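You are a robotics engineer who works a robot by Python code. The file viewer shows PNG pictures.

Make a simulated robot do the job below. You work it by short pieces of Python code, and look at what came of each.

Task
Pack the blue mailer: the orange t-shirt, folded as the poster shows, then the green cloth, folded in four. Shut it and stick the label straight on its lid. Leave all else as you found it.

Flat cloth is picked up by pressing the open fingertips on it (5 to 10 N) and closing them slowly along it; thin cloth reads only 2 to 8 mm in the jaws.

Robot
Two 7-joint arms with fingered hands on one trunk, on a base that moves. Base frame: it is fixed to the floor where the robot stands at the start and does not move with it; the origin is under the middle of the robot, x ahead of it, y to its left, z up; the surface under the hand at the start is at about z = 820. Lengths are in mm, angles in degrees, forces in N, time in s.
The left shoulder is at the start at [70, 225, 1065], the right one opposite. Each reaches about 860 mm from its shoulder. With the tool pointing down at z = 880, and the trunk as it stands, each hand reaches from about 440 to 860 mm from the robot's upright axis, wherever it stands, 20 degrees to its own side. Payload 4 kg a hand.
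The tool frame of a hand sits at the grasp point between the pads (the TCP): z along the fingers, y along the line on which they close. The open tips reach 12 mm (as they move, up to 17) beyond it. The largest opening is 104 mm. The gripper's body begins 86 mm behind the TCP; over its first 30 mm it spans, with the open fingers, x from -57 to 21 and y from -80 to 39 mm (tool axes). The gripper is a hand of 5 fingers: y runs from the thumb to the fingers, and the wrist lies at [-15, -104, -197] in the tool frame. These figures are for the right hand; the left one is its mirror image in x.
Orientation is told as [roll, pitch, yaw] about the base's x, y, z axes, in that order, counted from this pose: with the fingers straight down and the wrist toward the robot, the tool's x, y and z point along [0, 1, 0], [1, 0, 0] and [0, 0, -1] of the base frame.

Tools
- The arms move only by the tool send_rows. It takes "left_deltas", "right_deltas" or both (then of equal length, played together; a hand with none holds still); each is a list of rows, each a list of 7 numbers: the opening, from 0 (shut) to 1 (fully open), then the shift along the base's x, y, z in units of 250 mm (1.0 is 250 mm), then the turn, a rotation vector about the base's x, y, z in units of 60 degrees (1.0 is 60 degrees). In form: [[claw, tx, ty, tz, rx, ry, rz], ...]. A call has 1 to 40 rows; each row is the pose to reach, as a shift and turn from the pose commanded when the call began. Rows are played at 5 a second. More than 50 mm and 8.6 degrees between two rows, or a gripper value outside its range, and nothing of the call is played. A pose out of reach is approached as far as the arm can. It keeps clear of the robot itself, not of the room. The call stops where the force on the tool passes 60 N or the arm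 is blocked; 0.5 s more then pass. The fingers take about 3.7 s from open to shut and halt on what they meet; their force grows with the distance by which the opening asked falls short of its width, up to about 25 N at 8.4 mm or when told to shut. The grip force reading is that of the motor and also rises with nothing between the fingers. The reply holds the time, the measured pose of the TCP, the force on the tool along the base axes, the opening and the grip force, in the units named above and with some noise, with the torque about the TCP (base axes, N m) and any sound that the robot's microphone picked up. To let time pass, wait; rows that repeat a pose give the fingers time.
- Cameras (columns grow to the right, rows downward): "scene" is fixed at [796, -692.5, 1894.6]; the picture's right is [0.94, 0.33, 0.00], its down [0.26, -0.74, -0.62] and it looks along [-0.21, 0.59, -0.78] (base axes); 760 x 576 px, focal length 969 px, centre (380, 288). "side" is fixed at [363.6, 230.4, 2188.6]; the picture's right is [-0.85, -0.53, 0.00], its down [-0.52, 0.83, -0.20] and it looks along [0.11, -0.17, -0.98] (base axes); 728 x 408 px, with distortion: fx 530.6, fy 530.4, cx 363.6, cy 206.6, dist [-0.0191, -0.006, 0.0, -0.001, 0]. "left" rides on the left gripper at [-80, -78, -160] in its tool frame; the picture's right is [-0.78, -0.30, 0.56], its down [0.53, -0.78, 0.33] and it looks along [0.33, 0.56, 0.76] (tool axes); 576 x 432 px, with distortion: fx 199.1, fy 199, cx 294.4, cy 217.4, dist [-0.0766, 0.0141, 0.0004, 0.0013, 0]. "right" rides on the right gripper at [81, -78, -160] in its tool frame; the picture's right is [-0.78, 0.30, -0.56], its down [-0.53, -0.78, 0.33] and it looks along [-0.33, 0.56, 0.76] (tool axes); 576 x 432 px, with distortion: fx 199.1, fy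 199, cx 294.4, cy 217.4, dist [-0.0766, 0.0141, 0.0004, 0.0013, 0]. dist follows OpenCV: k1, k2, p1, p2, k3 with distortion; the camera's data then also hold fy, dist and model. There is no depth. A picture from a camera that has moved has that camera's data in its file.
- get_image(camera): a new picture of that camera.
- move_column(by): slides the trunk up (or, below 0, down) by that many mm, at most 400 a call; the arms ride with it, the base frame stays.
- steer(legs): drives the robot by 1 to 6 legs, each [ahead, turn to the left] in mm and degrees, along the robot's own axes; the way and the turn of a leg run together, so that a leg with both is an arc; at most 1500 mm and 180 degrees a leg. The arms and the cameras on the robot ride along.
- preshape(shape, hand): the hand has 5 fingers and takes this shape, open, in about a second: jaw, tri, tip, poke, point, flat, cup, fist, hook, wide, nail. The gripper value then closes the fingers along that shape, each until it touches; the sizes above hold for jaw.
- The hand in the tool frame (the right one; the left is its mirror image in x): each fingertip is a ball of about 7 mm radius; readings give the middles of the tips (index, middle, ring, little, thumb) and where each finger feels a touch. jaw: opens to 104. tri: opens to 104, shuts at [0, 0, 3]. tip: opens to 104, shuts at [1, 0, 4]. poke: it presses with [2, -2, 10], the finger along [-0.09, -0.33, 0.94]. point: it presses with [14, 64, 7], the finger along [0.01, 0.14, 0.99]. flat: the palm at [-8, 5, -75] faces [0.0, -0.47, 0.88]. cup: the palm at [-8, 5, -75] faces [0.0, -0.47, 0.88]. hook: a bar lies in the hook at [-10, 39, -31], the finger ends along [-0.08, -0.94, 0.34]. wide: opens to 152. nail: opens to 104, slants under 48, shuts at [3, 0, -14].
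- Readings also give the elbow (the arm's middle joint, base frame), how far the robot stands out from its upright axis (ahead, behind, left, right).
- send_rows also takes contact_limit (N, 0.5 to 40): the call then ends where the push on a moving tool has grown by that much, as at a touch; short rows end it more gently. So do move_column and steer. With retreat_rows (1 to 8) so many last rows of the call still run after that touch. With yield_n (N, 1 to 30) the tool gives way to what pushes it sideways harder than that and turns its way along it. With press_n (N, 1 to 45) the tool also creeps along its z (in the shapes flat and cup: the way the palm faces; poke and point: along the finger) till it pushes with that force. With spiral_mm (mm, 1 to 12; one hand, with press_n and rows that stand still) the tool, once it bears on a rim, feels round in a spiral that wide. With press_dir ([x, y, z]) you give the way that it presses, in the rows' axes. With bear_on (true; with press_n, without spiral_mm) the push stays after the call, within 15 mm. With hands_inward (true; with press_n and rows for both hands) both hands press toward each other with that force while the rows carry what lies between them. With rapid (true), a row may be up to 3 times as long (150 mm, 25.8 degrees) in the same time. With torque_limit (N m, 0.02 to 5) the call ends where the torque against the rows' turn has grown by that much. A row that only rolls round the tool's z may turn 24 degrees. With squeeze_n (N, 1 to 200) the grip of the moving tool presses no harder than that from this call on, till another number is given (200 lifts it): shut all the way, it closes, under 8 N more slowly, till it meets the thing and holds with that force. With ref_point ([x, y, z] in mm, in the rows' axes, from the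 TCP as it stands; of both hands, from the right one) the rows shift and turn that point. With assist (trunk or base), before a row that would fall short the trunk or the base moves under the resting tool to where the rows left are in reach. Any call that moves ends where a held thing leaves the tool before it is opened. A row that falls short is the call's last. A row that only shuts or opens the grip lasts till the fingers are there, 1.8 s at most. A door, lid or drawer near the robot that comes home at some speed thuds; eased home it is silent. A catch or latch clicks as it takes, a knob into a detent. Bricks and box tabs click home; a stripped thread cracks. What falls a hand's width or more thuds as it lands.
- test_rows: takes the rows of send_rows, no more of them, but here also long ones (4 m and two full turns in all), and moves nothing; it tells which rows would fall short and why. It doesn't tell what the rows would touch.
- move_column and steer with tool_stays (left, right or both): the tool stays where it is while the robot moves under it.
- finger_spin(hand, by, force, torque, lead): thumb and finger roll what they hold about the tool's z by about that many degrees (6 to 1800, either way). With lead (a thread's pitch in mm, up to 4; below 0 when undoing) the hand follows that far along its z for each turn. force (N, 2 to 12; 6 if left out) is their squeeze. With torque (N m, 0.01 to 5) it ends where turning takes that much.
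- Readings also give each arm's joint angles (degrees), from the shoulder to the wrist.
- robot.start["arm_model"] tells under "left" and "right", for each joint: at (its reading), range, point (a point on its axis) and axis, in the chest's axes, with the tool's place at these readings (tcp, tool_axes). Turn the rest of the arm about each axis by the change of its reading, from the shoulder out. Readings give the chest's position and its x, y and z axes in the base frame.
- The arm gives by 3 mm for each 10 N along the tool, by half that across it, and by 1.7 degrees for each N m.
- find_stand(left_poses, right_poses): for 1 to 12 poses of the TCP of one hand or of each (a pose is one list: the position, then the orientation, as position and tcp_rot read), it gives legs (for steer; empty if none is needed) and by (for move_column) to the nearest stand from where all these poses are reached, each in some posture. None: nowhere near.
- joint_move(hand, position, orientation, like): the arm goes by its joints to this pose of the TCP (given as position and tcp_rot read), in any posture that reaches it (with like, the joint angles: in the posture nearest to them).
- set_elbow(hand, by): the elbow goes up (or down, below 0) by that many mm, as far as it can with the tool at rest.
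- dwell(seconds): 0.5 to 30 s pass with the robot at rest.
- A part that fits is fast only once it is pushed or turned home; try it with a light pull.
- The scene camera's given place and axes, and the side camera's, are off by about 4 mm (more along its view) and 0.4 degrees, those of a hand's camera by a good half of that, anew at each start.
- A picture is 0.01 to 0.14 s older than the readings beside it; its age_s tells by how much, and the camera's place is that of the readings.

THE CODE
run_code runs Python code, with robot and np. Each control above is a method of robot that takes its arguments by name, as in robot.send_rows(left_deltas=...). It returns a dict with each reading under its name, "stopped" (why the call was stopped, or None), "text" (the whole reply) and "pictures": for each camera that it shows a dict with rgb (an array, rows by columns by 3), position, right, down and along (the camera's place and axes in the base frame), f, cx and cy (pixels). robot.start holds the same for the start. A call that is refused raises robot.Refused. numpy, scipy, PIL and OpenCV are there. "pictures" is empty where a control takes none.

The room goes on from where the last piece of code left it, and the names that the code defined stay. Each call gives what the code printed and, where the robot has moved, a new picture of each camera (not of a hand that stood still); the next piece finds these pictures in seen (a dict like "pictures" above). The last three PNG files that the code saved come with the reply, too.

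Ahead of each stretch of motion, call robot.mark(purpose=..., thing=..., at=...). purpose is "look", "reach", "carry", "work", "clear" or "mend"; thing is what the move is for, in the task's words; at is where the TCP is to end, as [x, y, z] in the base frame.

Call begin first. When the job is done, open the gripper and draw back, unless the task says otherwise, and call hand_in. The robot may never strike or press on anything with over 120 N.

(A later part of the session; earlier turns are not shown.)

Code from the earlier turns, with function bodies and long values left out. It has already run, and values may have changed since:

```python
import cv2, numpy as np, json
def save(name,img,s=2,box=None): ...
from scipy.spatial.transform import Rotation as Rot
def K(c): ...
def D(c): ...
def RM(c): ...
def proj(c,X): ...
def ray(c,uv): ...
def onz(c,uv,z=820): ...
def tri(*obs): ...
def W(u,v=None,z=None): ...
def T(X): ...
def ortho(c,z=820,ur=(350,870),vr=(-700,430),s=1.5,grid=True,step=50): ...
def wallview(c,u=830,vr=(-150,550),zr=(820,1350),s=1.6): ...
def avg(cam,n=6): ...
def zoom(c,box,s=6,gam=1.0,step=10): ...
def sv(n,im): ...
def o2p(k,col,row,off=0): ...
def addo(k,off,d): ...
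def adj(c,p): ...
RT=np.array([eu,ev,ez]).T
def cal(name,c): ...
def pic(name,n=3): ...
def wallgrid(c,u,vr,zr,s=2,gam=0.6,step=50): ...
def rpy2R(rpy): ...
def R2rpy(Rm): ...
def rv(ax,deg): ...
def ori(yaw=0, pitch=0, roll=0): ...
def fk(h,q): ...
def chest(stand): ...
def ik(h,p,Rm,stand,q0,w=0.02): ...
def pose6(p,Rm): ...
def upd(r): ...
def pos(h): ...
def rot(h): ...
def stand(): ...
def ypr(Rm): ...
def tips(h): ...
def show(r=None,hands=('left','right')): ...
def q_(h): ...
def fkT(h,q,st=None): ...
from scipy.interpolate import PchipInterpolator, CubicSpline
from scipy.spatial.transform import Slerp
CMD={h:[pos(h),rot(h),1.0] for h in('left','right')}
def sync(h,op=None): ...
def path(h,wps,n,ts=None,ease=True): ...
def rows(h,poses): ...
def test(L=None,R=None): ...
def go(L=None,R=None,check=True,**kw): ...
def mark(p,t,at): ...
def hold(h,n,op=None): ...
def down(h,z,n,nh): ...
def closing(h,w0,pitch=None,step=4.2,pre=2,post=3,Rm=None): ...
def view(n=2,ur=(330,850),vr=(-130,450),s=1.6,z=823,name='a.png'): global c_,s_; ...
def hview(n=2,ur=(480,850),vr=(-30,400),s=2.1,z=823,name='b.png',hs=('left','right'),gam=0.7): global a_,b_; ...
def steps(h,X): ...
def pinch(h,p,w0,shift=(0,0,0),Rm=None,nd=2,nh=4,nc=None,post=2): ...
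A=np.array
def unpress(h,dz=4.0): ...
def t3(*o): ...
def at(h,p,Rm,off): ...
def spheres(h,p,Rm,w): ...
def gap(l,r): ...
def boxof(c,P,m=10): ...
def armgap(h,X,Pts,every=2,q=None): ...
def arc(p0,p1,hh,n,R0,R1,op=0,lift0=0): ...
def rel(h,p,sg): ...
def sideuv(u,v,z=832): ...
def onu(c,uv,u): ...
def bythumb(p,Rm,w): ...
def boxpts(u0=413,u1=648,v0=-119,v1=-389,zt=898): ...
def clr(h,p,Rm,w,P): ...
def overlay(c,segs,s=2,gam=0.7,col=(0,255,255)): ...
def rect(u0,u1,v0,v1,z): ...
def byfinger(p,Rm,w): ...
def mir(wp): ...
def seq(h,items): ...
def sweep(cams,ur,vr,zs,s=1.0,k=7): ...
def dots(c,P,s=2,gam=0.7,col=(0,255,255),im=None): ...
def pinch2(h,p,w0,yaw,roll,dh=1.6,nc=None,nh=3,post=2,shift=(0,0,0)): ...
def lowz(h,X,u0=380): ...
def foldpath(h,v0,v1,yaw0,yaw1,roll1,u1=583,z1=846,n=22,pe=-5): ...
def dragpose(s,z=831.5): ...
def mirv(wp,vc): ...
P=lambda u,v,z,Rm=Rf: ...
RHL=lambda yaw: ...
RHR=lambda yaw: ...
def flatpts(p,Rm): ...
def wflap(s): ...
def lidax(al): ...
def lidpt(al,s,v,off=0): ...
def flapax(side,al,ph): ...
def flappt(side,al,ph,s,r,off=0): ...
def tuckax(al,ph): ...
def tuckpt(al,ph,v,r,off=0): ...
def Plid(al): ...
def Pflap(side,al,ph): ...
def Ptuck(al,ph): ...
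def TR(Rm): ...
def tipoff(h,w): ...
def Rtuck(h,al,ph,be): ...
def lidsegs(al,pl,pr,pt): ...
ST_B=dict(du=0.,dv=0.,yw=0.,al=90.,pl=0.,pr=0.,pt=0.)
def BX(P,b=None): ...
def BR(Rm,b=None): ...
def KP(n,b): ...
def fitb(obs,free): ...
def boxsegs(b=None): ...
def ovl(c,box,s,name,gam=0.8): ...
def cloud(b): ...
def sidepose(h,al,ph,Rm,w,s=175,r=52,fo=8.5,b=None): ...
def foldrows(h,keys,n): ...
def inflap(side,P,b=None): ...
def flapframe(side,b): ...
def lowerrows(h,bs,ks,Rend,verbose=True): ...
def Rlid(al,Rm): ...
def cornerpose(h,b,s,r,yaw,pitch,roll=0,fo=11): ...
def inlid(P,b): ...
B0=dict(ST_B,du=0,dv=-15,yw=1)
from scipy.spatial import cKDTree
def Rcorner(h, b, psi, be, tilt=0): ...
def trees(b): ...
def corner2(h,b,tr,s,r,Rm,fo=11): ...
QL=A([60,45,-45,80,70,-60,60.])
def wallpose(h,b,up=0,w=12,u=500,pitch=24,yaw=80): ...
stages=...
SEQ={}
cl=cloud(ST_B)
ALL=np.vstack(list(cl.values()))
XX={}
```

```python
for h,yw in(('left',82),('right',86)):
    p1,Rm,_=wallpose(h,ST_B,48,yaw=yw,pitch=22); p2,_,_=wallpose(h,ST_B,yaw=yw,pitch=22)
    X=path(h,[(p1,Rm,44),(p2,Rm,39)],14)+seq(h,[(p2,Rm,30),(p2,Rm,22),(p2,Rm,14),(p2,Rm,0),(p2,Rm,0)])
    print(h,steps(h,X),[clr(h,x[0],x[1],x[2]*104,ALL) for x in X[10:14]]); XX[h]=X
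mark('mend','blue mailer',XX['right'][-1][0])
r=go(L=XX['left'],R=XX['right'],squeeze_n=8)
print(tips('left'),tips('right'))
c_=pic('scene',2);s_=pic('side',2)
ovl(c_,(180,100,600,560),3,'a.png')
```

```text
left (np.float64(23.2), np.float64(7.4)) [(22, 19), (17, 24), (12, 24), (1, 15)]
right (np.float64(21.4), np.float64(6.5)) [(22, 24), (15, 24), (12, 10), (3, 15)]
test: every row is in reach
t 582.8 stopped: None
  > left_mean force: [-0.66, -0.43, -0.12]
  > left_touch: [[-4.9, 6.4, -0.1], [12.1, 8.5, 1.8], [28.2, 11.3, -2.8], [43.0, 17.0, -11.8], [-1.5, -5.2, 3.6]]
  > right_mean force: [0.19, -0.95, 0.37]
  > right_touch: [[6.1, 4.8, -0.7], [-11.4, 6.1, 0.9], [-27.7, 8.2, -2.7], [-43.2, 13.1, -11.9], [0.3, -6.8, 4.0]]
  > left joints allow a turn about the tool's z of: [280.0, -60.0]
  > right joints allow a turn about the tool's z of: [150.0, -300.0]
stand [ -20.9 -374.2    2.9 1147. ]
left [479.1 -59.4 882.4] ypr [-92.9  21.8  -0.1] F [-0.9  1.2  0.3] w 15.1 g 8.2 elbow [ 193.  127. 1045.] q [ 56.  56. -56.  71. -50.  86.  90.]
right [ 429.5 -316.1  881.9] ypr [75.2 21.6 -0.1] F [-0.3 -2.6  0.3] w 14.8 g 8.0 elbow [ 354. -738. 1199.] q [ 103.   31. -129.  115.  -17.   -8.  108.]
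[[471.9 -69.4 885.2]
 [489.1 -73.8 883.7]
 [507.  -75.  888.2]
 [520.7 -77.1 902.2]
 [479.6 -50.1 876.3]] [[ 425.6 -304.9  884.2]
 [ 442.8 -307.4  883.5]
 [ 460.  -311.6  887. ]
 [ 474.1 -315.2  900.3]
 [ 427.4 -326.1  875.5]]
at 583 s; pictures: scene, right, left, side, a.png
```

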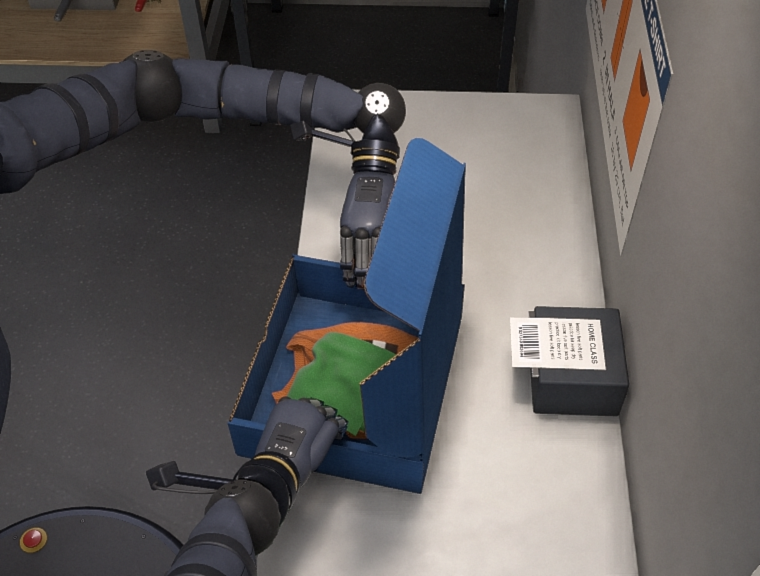

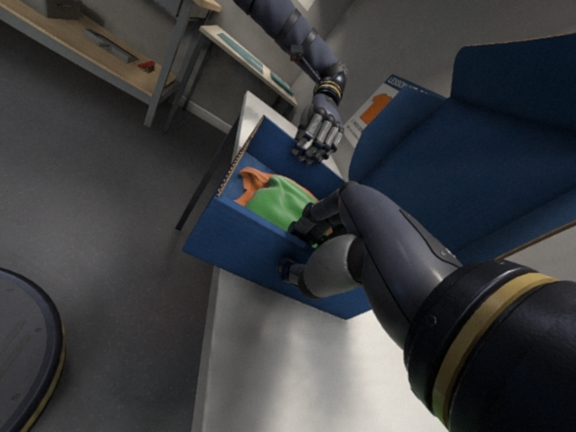

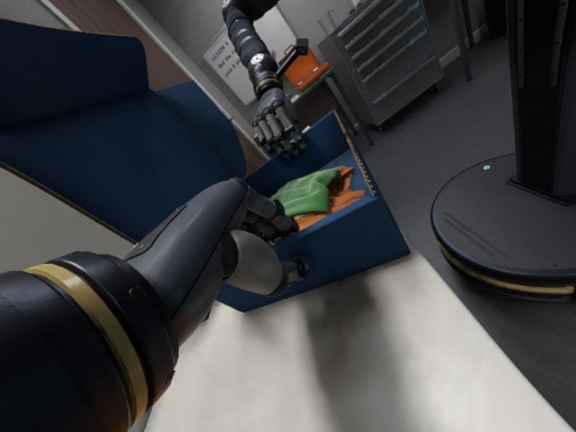

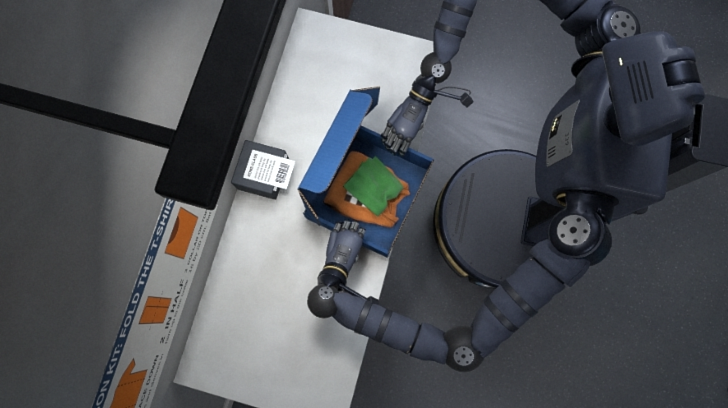

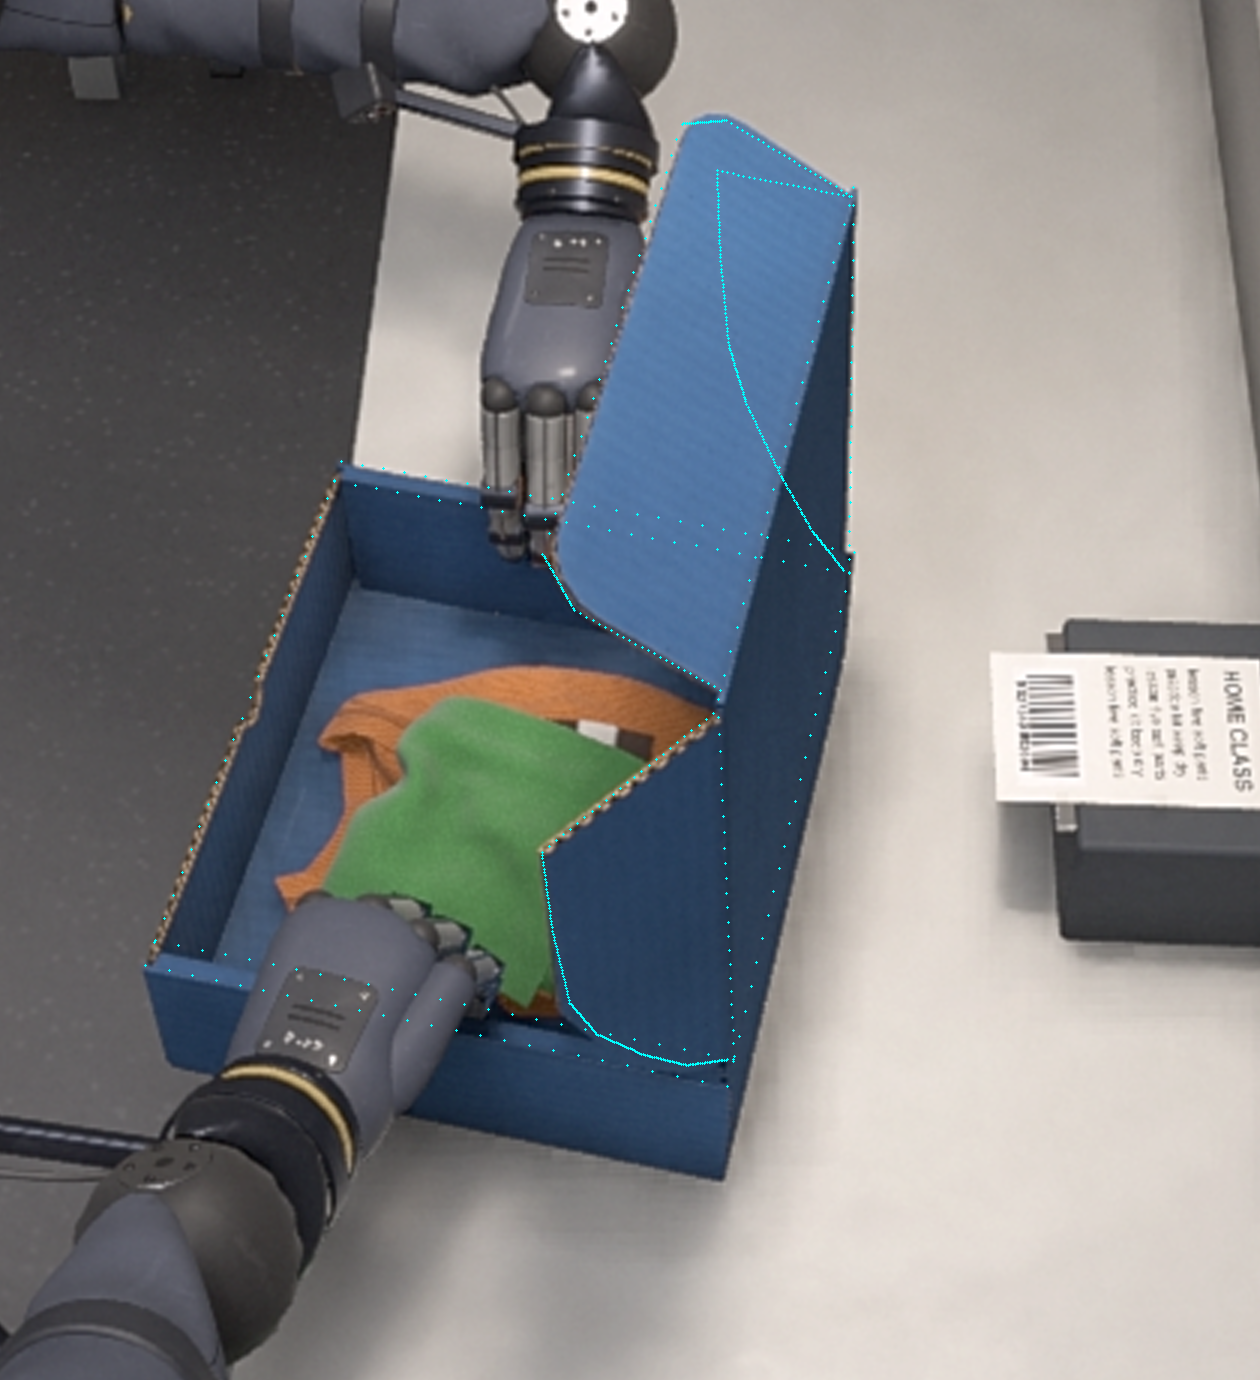

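```python
n=10; s=np.arange(1,n+1)/n; s=0.4*s+0.6*s*s*(3-2*s)
B0=dict(ST_B,du=0.,dv=-15.,yw=0.5)
bs=[dict(ST_B,**{k:ST_B[k]+(B0[k]-ST_B[k])*t for k in('du','dv','yw')}) for t in s]
for h,yw in(('left',82),('right',86)):
    XX[h]=[(wallpose(h,b,yaw=yw,pitch=22)[0],wallpose(h,b,yaw=yw,pitch=22)[1],0.) for b in bs]
mark('mend','blue mailer',XX['right'][-1][0])
r=go(L=XX['left'],R=XX['right'])
if r and not r['stopped']:
    ST_B.update(B0)
    for h in XX:
        p,Rm,_=CMD[h]
        XX[h]=seq(h,[(p,Rm,22),(p+[0,0,1],Rm,30),(p+[0,0,3],Rm,38),(p+[0,0,14],Rm,44),(p+[0,0,34],Rm,50),(p+[0,0,55],Rm,56)])
    mark('clear','blue mailer',XX['right'][-1][0])
    r=go(L=XX['left'],R=XX['right'])
c_=pic('scene',2);s_=pic('side',2);a_=pic('right',2);b_=pic('left',2)
ovl(c_,(220,100,600,570),3,'a.png'); ovl(s_,(250,30,480,260),6,'b.png',0.7)
```

```text
test: every row is in reach
t 585.2 stopped: None
  > left_touch: [[-5.2, 5.8, 0.3], [11.6, 7.7, 0.7], [28.1, 11.0, -2.1], [43.4, 17.3, -11.4], [-1.0, -5.9, 4.1]]
  > right_touch: [[5.5, 5.5, 0.0], [-11.3, 7.0, 1.4], [-27.5, 8.1, -1.1], [-42.6, 13.7, -12.0], [0.8, -7.0, 3.7]]
  > left joints allow a turn about the tool's z of: [300.0, -40.0]
  > right joints allow a turn about the tool's z of: [230.0, -360.0]
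stand [ -20.9 -374.1    2.9 1145.4]
left [ 498.7 -139.   882.4] ypr [-81.3  22.2  -0.3] F [-1.   0.4  0.2] w 15.0 g 8.6 elbow [ 192.  124. 1035.] q [ 54.  56. -57.  85. -54.  65. 106.]
right [ 501.  -400.6  881.9] ypr [86.6 21.5 -0.2] F [-1.6 -1.7  0.8] w 14.4 g 8.0 elbow [ 326. -792. 1150.] q [  93.   43. -115.   95.  -23.   29.   98.]
test: every row is in reach
t 587.5 stopped: None
  > left joints allow a turn about the tool's z of: [300.0, -40.0]
  > right joints allow a turn about the tool's z of: [230.0, -360.0]
stand [ -21.  -374.3    2.9 1145.3]
left [ 498.2 -139.2  937.3] ypr [-81.1  22.3  -0.3] F [-0.7 -0.6 -0.1] w 54.1 g 0.1 elbow [ 194.  131. 1055.] q [ 59.  57. -56.  88. -53.  67. 112.]
right [ 500.7 -400.2  937.6] ypr [86.4 21.6 -0.1] F [-2.9  0.2 -1.1] w 55.0 g 0.1 elbow [ 319. -797. 1186.] q [ 101.   44. -117.   98.  -23.   31.  104.]
at 588 s; pictures: scene, right, left, side, a.png, b.png
```

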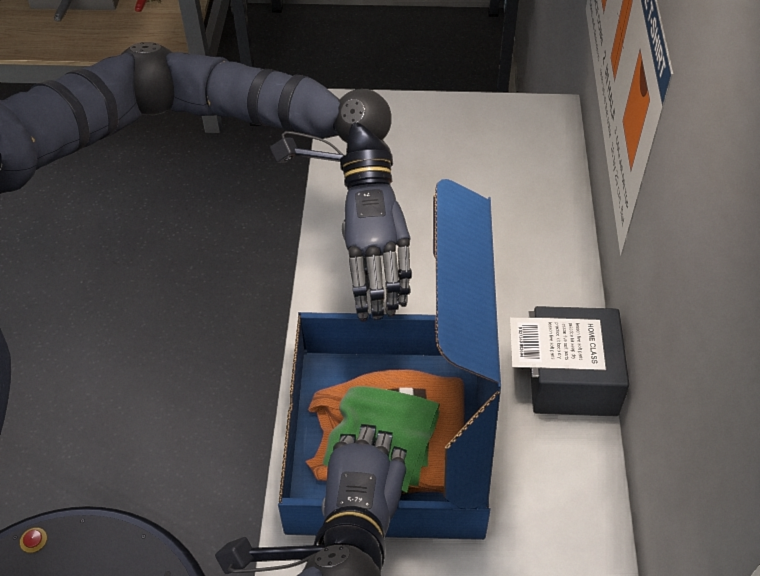

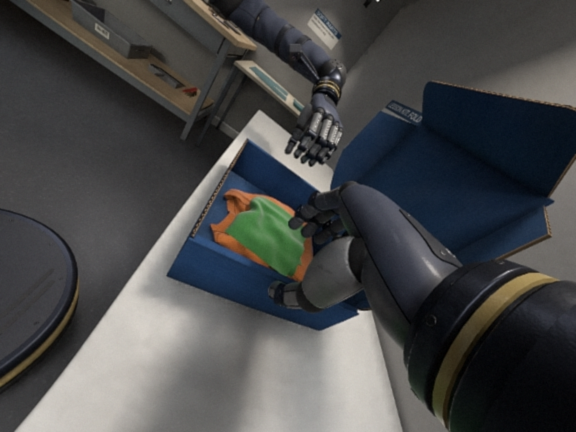

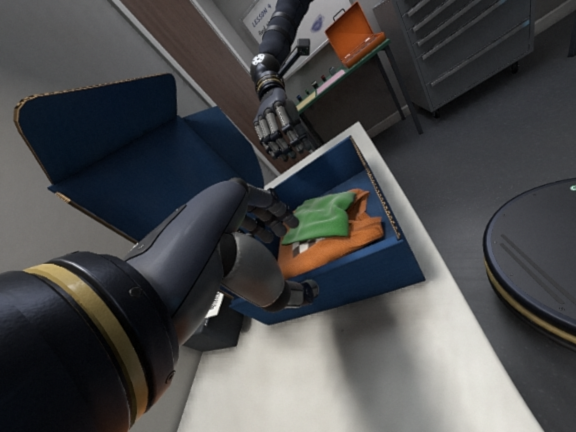

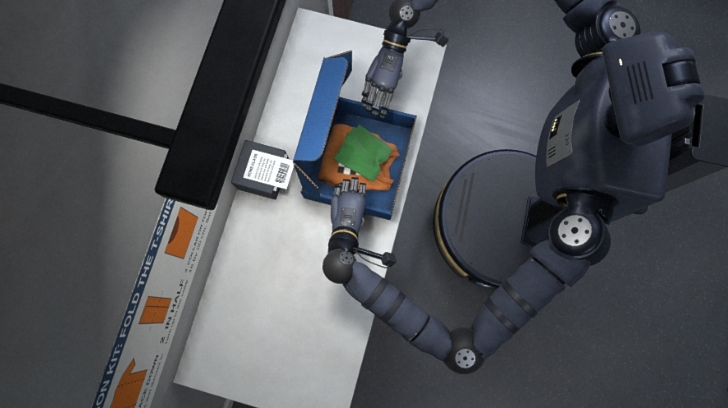

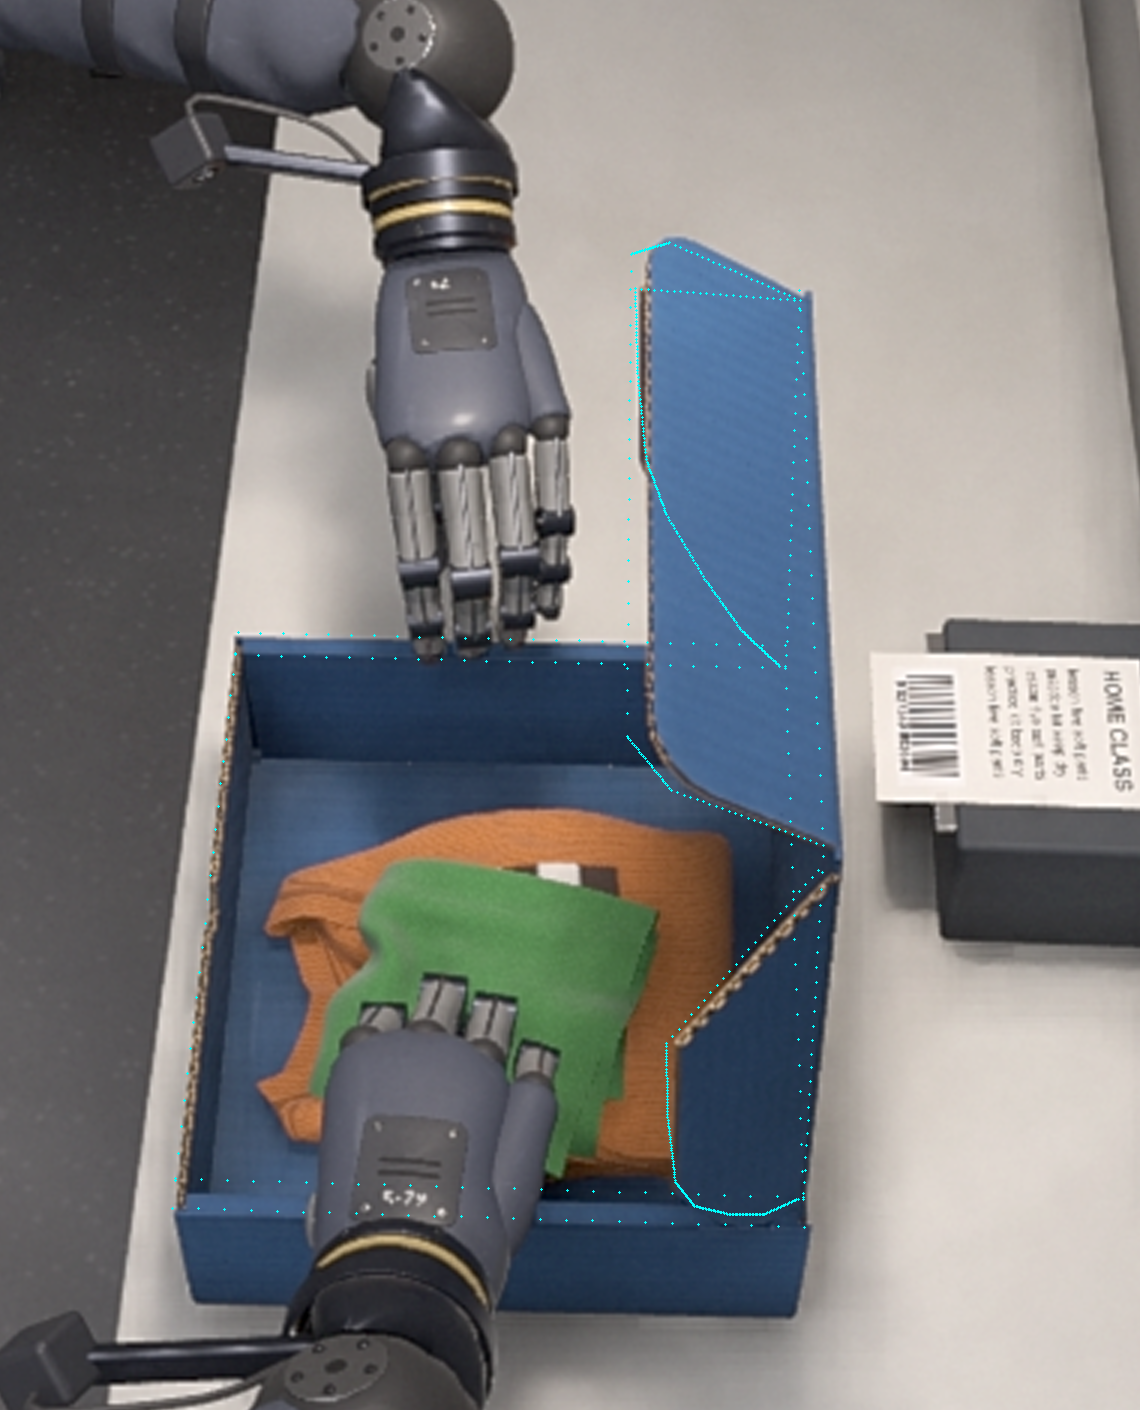

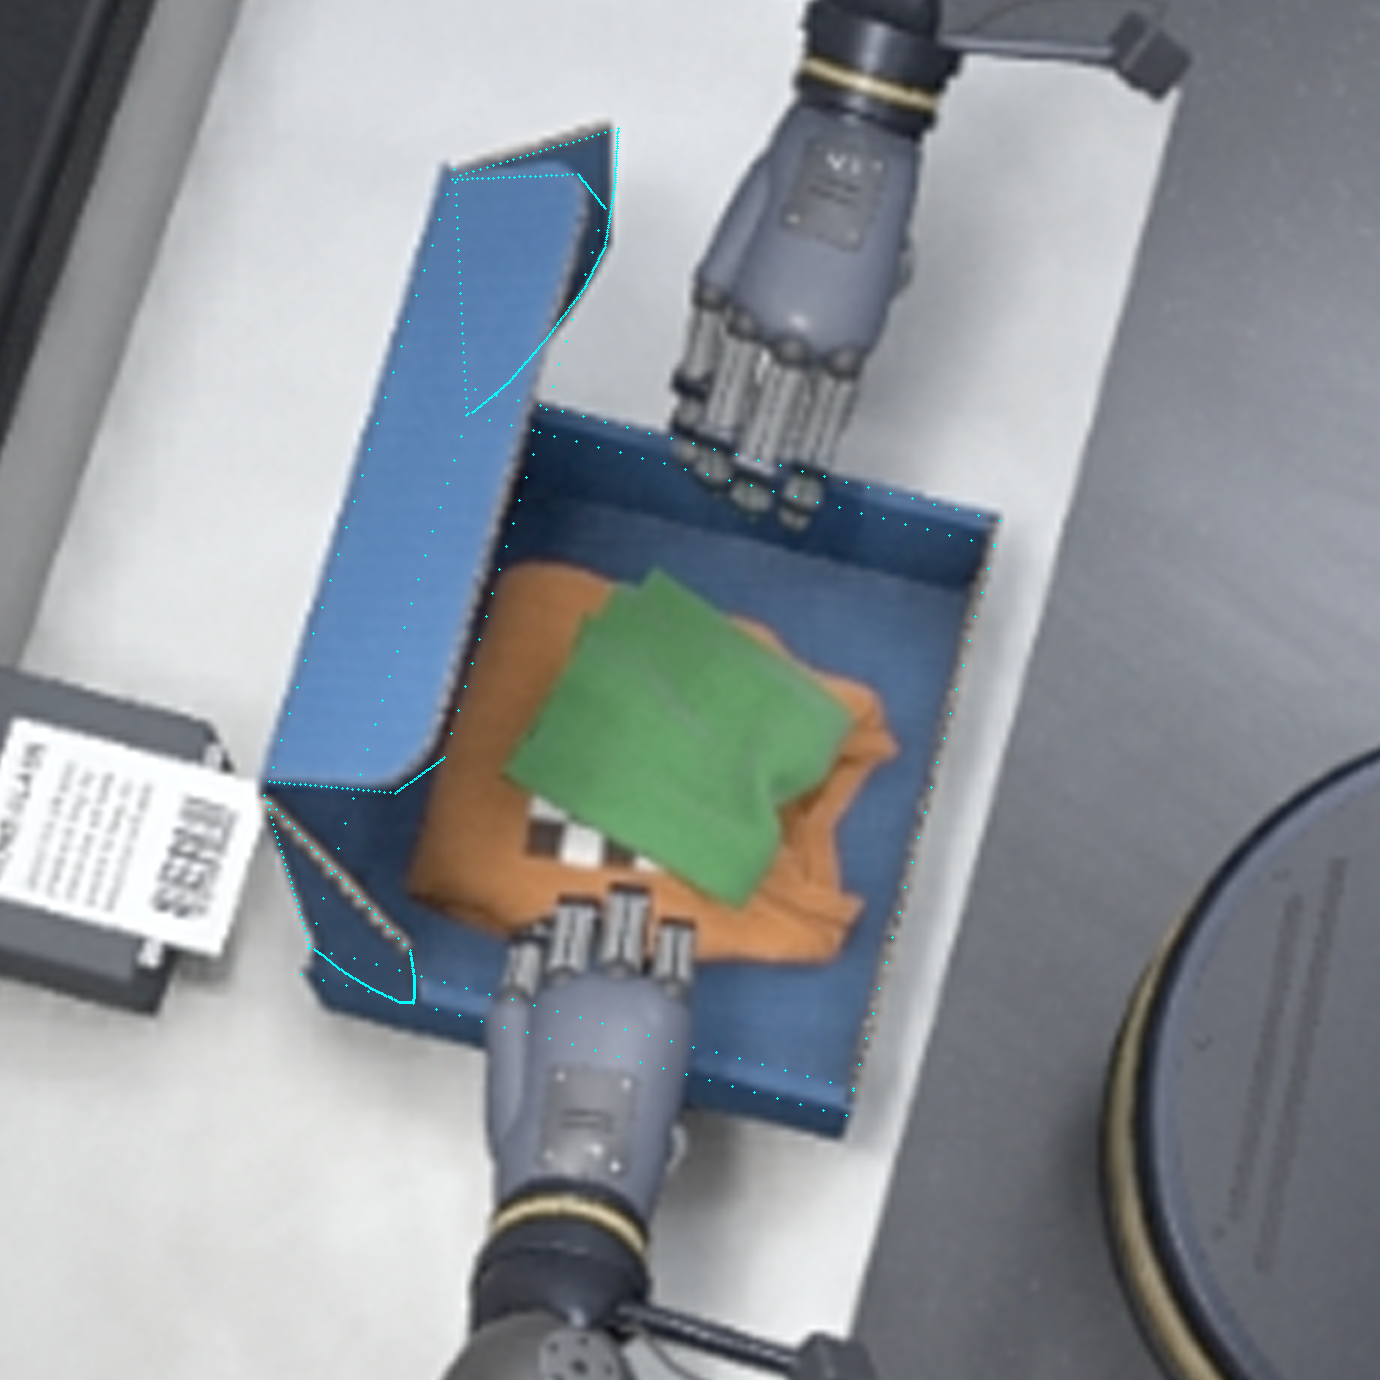

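```python
fitb([(c_,'FL',(299,312)),(c_,'FR',(279,502)),(c_,'FRb',(284,534)),(c_,'RRb',(486,538)),(c_,'LL',(490,198)),(c_,'LR',(500,385)),(c_,'fR',(447,447)),(c_,'fL',(434,196)),
      (s_,'fR',(352,50)),(s_,'fL',(318,188)),(s_,'LR',(324,57)),(s_,'LL',(293.5,162)),(s_,'FR',(416.5,115.5)),
      (a_,'fR',(551,235)),(a_,'LR',(552,202)),(b_,'LL',(50,187))],['du','dv','yw','al','pl','pr'])
ST_B['pt']=54.
ovl(c_,(220,100,600,570),3,'a.png'); ovl(a_,(200,40,576,400),4,'b.png',0.6); ovl(b_,(0,40,400,400),4,'c.png',0.6)
cl=cloud(ST_B); ALL=np.vstack(list(cl.values())); tr=trees(ST_B)
CT={}
for h in('left','right'):
    sg=1 if h=='left' else -1
    Rm=Rcorner(h,ST_B,55,72,15); o=corner2(h,ST_B,tr,172,54,Rm); print(h,{k:np.round(v) for k,v in o.items()}); CT[h]=(o['p'],Rm,o['w'])
    p0,R0_,_=CMD[h]; pc=o['p']; wc=o['w']
    X=path(h,[(p0+[18,sg*75,50],Slerp([0,1],Rot.from_matrix([R0_,Rm]))(0.35).as_matrix(),70),(pc+[-25,sg*92,5],Slerp([0,1],Rot.from_matrix([R0_,Rm]))(0.8).as_matrix(),wc+12),(pc+[14,sg*52,20],Rm,wc+12),(pc+[9,sg*10,5],Rm,wc+4),(pc,Rm,wc)],20)
    print(steps(h,X),[clr(h,x[0],x[1],x[2]*104,ALL) for x in X]); XX[h]=X
test(XX['left'],XX['right'])
```

```text
{'du': 0.9, 'dv': -16.5, 'yw': 0.9, 'al': 87.9, 'pl': 60.9, 'pr': 46.3, 'pt': 57.0}
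[('FL', (-0.3, -0.2)), ('FR', (-0.5, 2.1)), ('FRb', (0.6, -0.1)), ('RRb', (-1.8, 0.9)), ('LL', (-1.2, -1.1)), ('LR', (-1.0, 0.6)), ('fR', (-1.2, 0.5)), ('fL', (-0.6, -0.2)), ('fR', (-1.1, 0.3)), ('fL', (-1.1, -0.8)), ('LR', (-0.6, 0.0)), ('LL', (-1.1, -0.7)), ('FR', (-0.7, -0.2)), ('fR', (-2.0, 2.5)), ('LR', (2.0, -0.2)), ('LL', (-2.3, 3.1))]
left {'p': array([ 626., -150., 1086.]), 'w': np.float64(87.0), 'c': np.int64(0), 'ix': array([199.,  47.,   9.]), 'body': np.float64(26.0), 'thb': np.float64(12.0), 'fing': np.float64(29.0), 'box': np.float64(164.0), 'low': np.float64(1061.0), 'wr': array([ 595.,   14., 1234.])}
(np.float64(25.1), np.float64(2.0)) [(22, 19), (21, 18), (17, 17), (14, 17), (17, 16), (19, 16), (15, 11), (10, 11), (3, 6), (-2, 1), (7, 0), (15, 0), (21, 0), (19, 0), (19, 0), (19, 0), (16, 0), (13, 0), (9, 0), (1, 0)]
right {'p': array([ 636., -404., 1084.]), 'w': np.float64(68.0), 'c': np.int64(0), 'ix': array([195.,  23.,   9.]), 'body': np.float64(38.0), 'thb': np.float64(9.0), 'fing': np.float64(17.0), 'box': np.float64(166.0), 'low': np.float64(1061.0), 'wr': array([ 610., -569., 1232.])}
(np.float64(25.3), np.float64(2.2)) [(36, 19), (31, 19), (29, 19), (25, 18), (18, 17), (14, 17), (11, 16), (9, 16), (6, 11), (4, 1), (5, 0), (17, 0), (29, 0), (34, 0), (32, 0), (24, 0), (16, 0), (13, 0), (9, 0), (1, 0)]
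test: every row is in reach
at 588 s; pictures: scene, side, a.png, b.png, c.png
```

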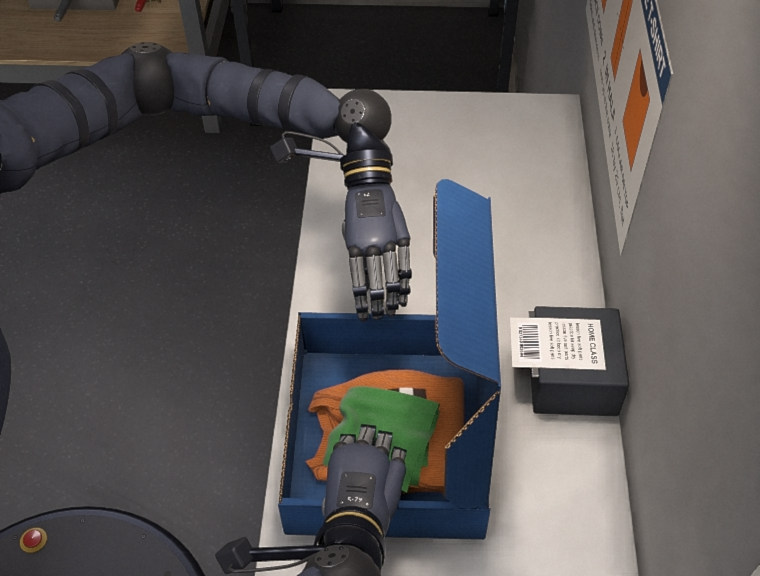

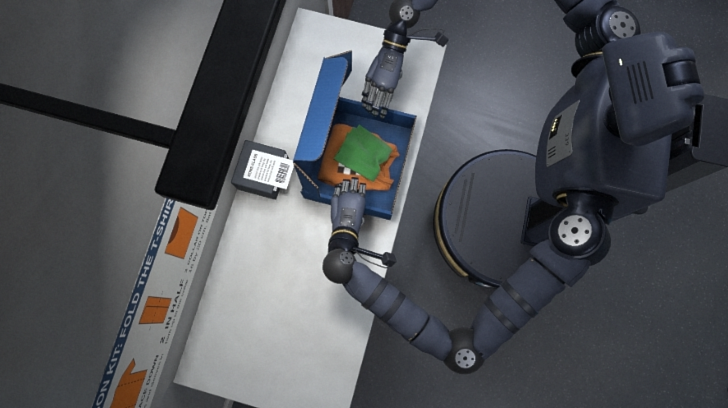

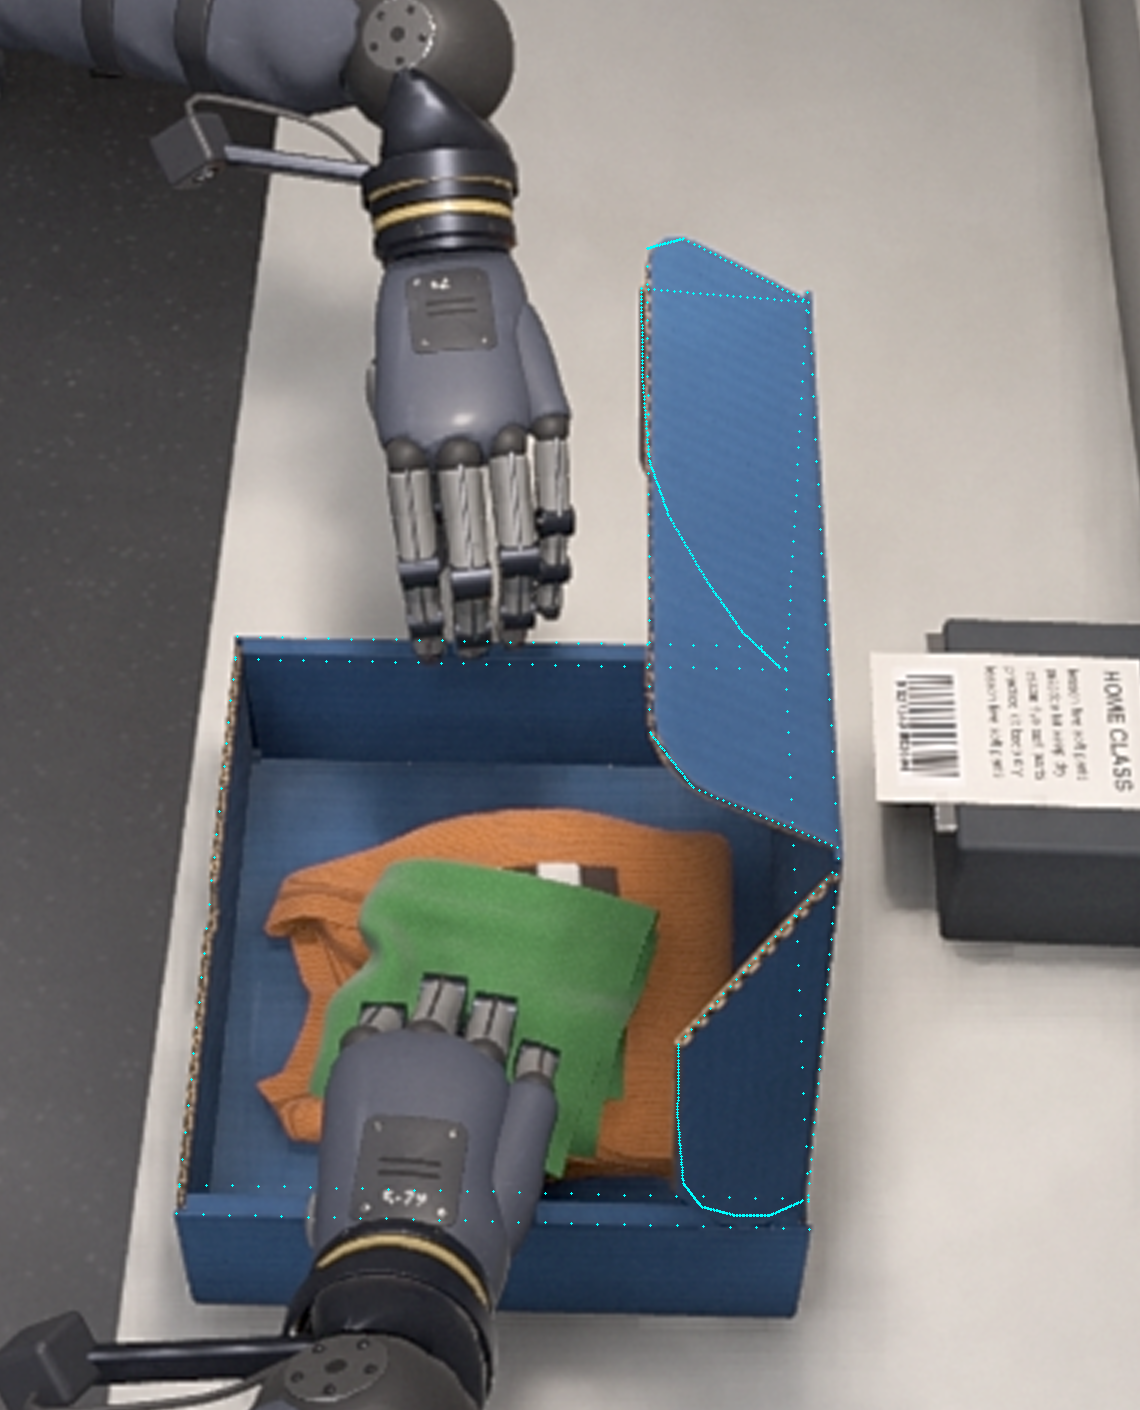

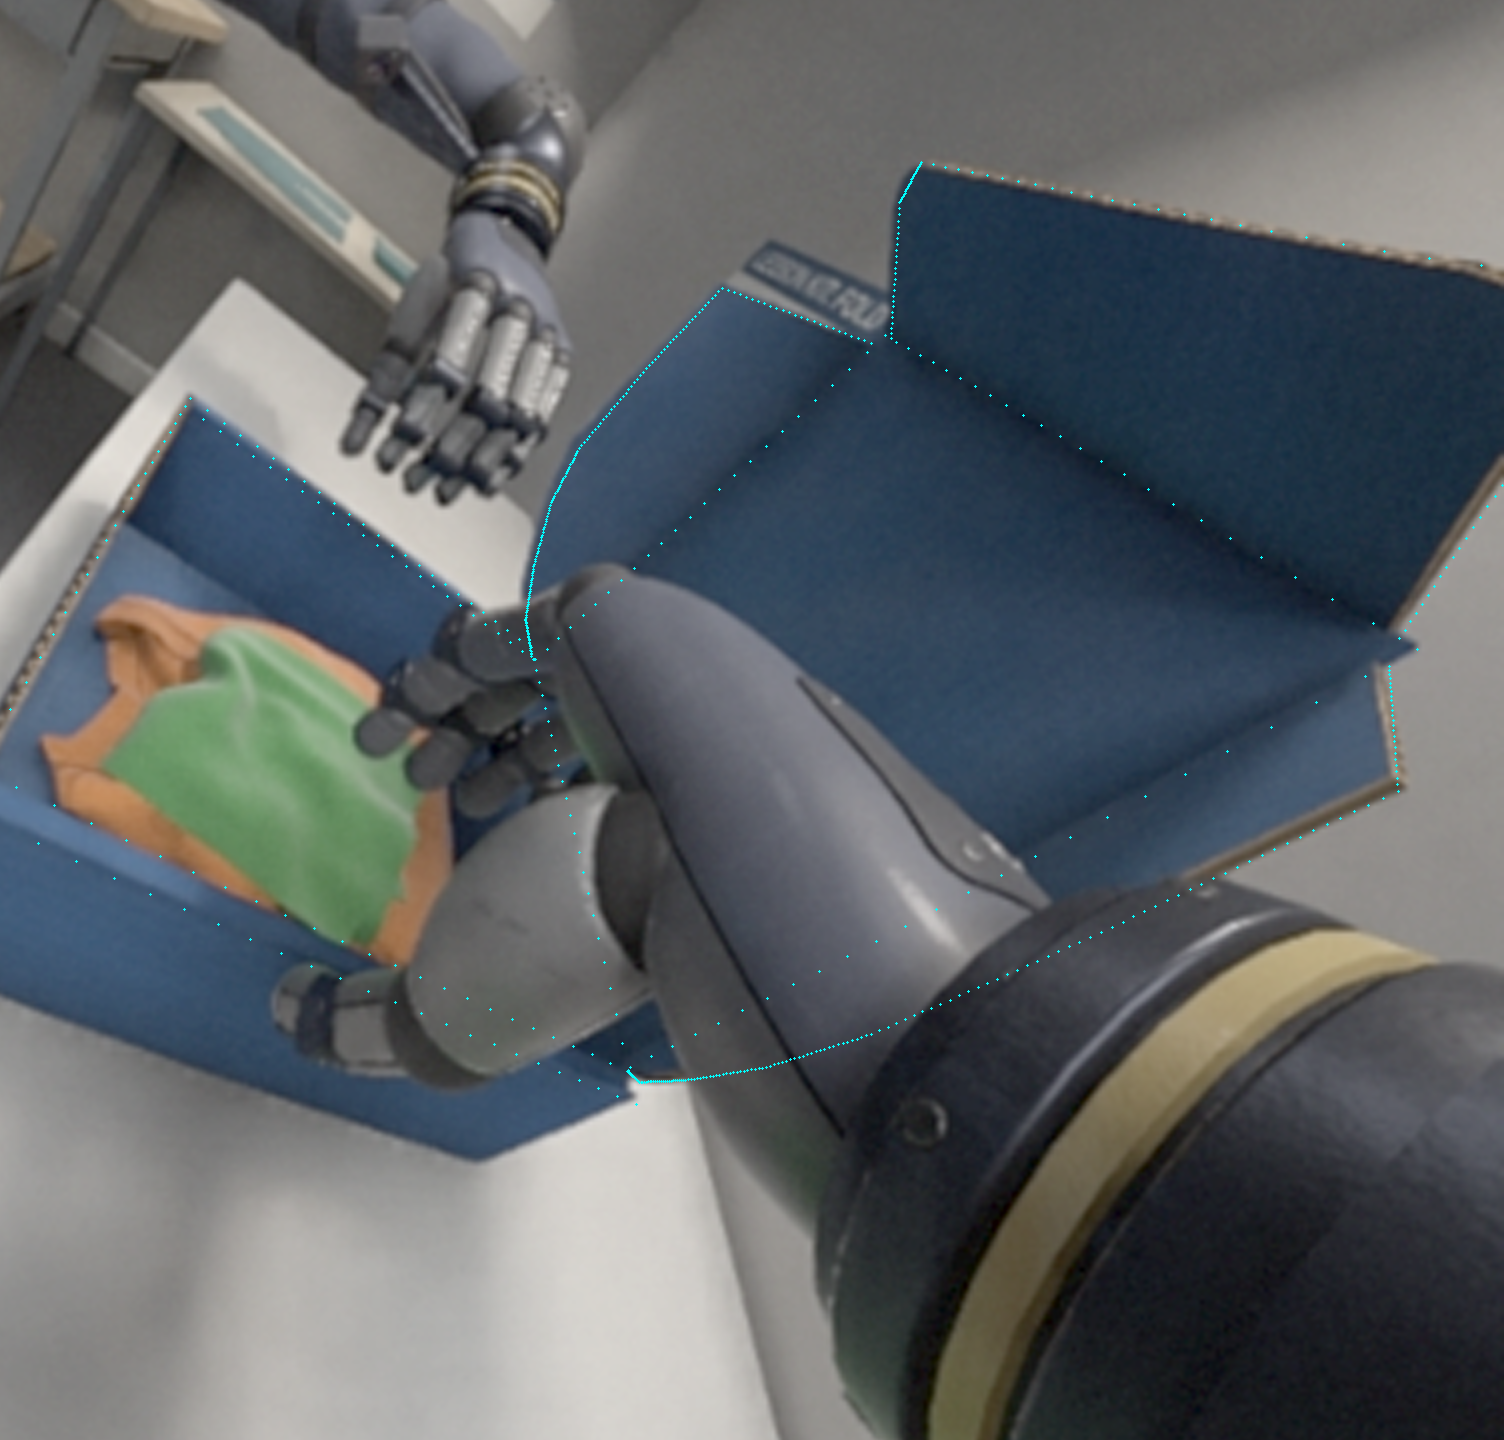

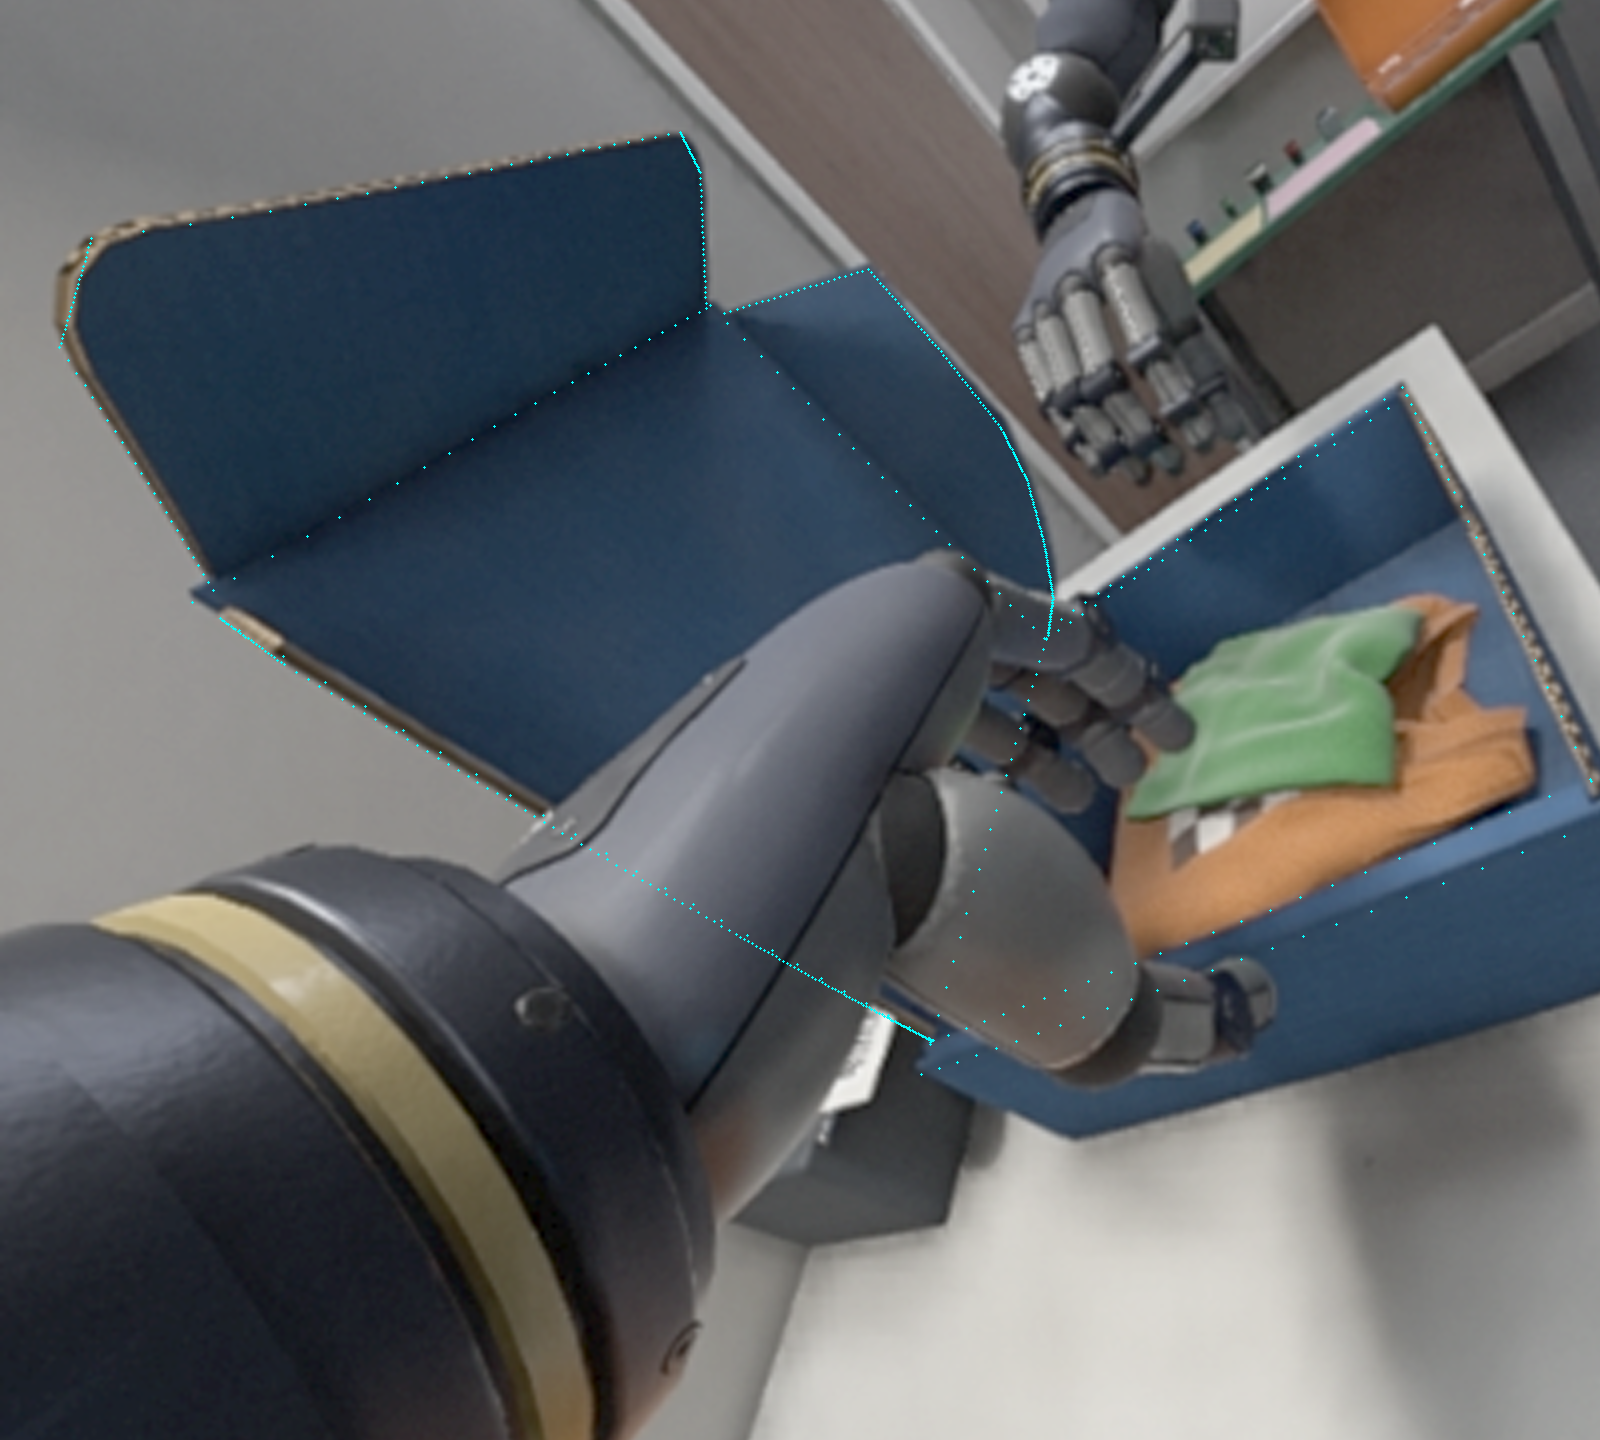

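```python
def cornerrows(h,keys,n,b0,verbose=False):
    # keys: t, al, ph, s, r, psi, be, tilt
    K=A(keys,float); out=[]; side='L' if h=='left' else 'R'
    for t in np.linspace(0,K[-1,0],n+1)[1:]:
        al,ph,s,r,psi,be,tl=[float(PchipInterpolator(K[:,0],K[:,i])(t)) for i in range(1,8)]
        b=dict(b0,al=al,pl=ph,pr=ph); Rm=Rcorner(h,b,psi,be,tl); o=corner2(h,b,trees(b),s,r,Rm); out.append((o['p'],Rm,o['w']/104))
        if verbose: print(h,round(al),round(ph),{k:(np.round(v).tolist()) for k,v in o.items() if k!='wr'})
    return out
bv=dict(ST_B,pl=45,pr=45); trv=trees(bv)
for h in('left','right'):
    sg=1 if h=='left' else -1
    Rm=Rcorner(h,bv,55,72,15); o=corner2(h,bv,trv,172,54,Rm,fo=13); pc=o['p']; wc=o['w']; p0,R0_,_=CMD[h]
    sl=Slerp([0,1],Rot.from_matrix([R0_,Rm]))
    X=path(h,[(p0+[10,sg*88,42],sl(0.35).as_matrix(),66),(pc+[-34,sg*104,-4],sl(0.8).as_matrix(),wc+6),(pc+[16,sg*60,16],Rm,wc+6),(pc+[11,sg*10,5],Rm,wc+2),(pc+[2,0,0],Rm,wc)],20)
    print(h,pc,wc,steps(h,X),[clr(h,x[0],x[1],x[2]*104,ALL) for x in X])
    Y=cornerrows(h,[(0,ST_B['al'],45,172,54,55,72,15),(1,84,45,172,54,55,72,15),(7,66,45,172,54,55,66,15)],7,ST_B)
    XX[h]=X+[(y[0],y[1],wc/104) for y in Y]; print([round(y[2]*104) for y in Y],steps(h,XX[h]))
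test(XX['left'],XX['right'])
```

```text
left [ 632.7 -129.2 1082.9] 63.37023670073474 (np.float64(27.6), np.float64(2.1)) [(22, 19), (22, 18), (18, 17), (21, 17), (29, 16), (35, 16), (38, 11), (38, 11), (37, 6), (35, 1), (42, 1), (52, 0), (57, 0), (54, 0), (46, 0), (33, 0), (21, 0), (15, 0), (11, 0), (3, 0)]
[66, 66, 66, 66, 67, 67, 67] (np.float64(27.6), np.float64(3.9))
right [ 637.1 -408.6 1082.9] 63.370236700734516 (np.float64(27.7), np.float64(2.3)) [(36, 19), (32, 19), (32, 18), (29, 17), (28, 17), (30, 17), (30, 16), (29, 16), (26, 11), (23, 1), (22, 1), (32, 0), (41, 0), (46, 0), (43, 0), (33, 0), (20, 0), (14, 0), (11, 0), (3, 0)]
[66, 66, 66, 66, 67, 67, 67] (np.float64(27.7), np.float64(3.9))
test: every row is in reach
at 588 s; pictures: scene, side
```

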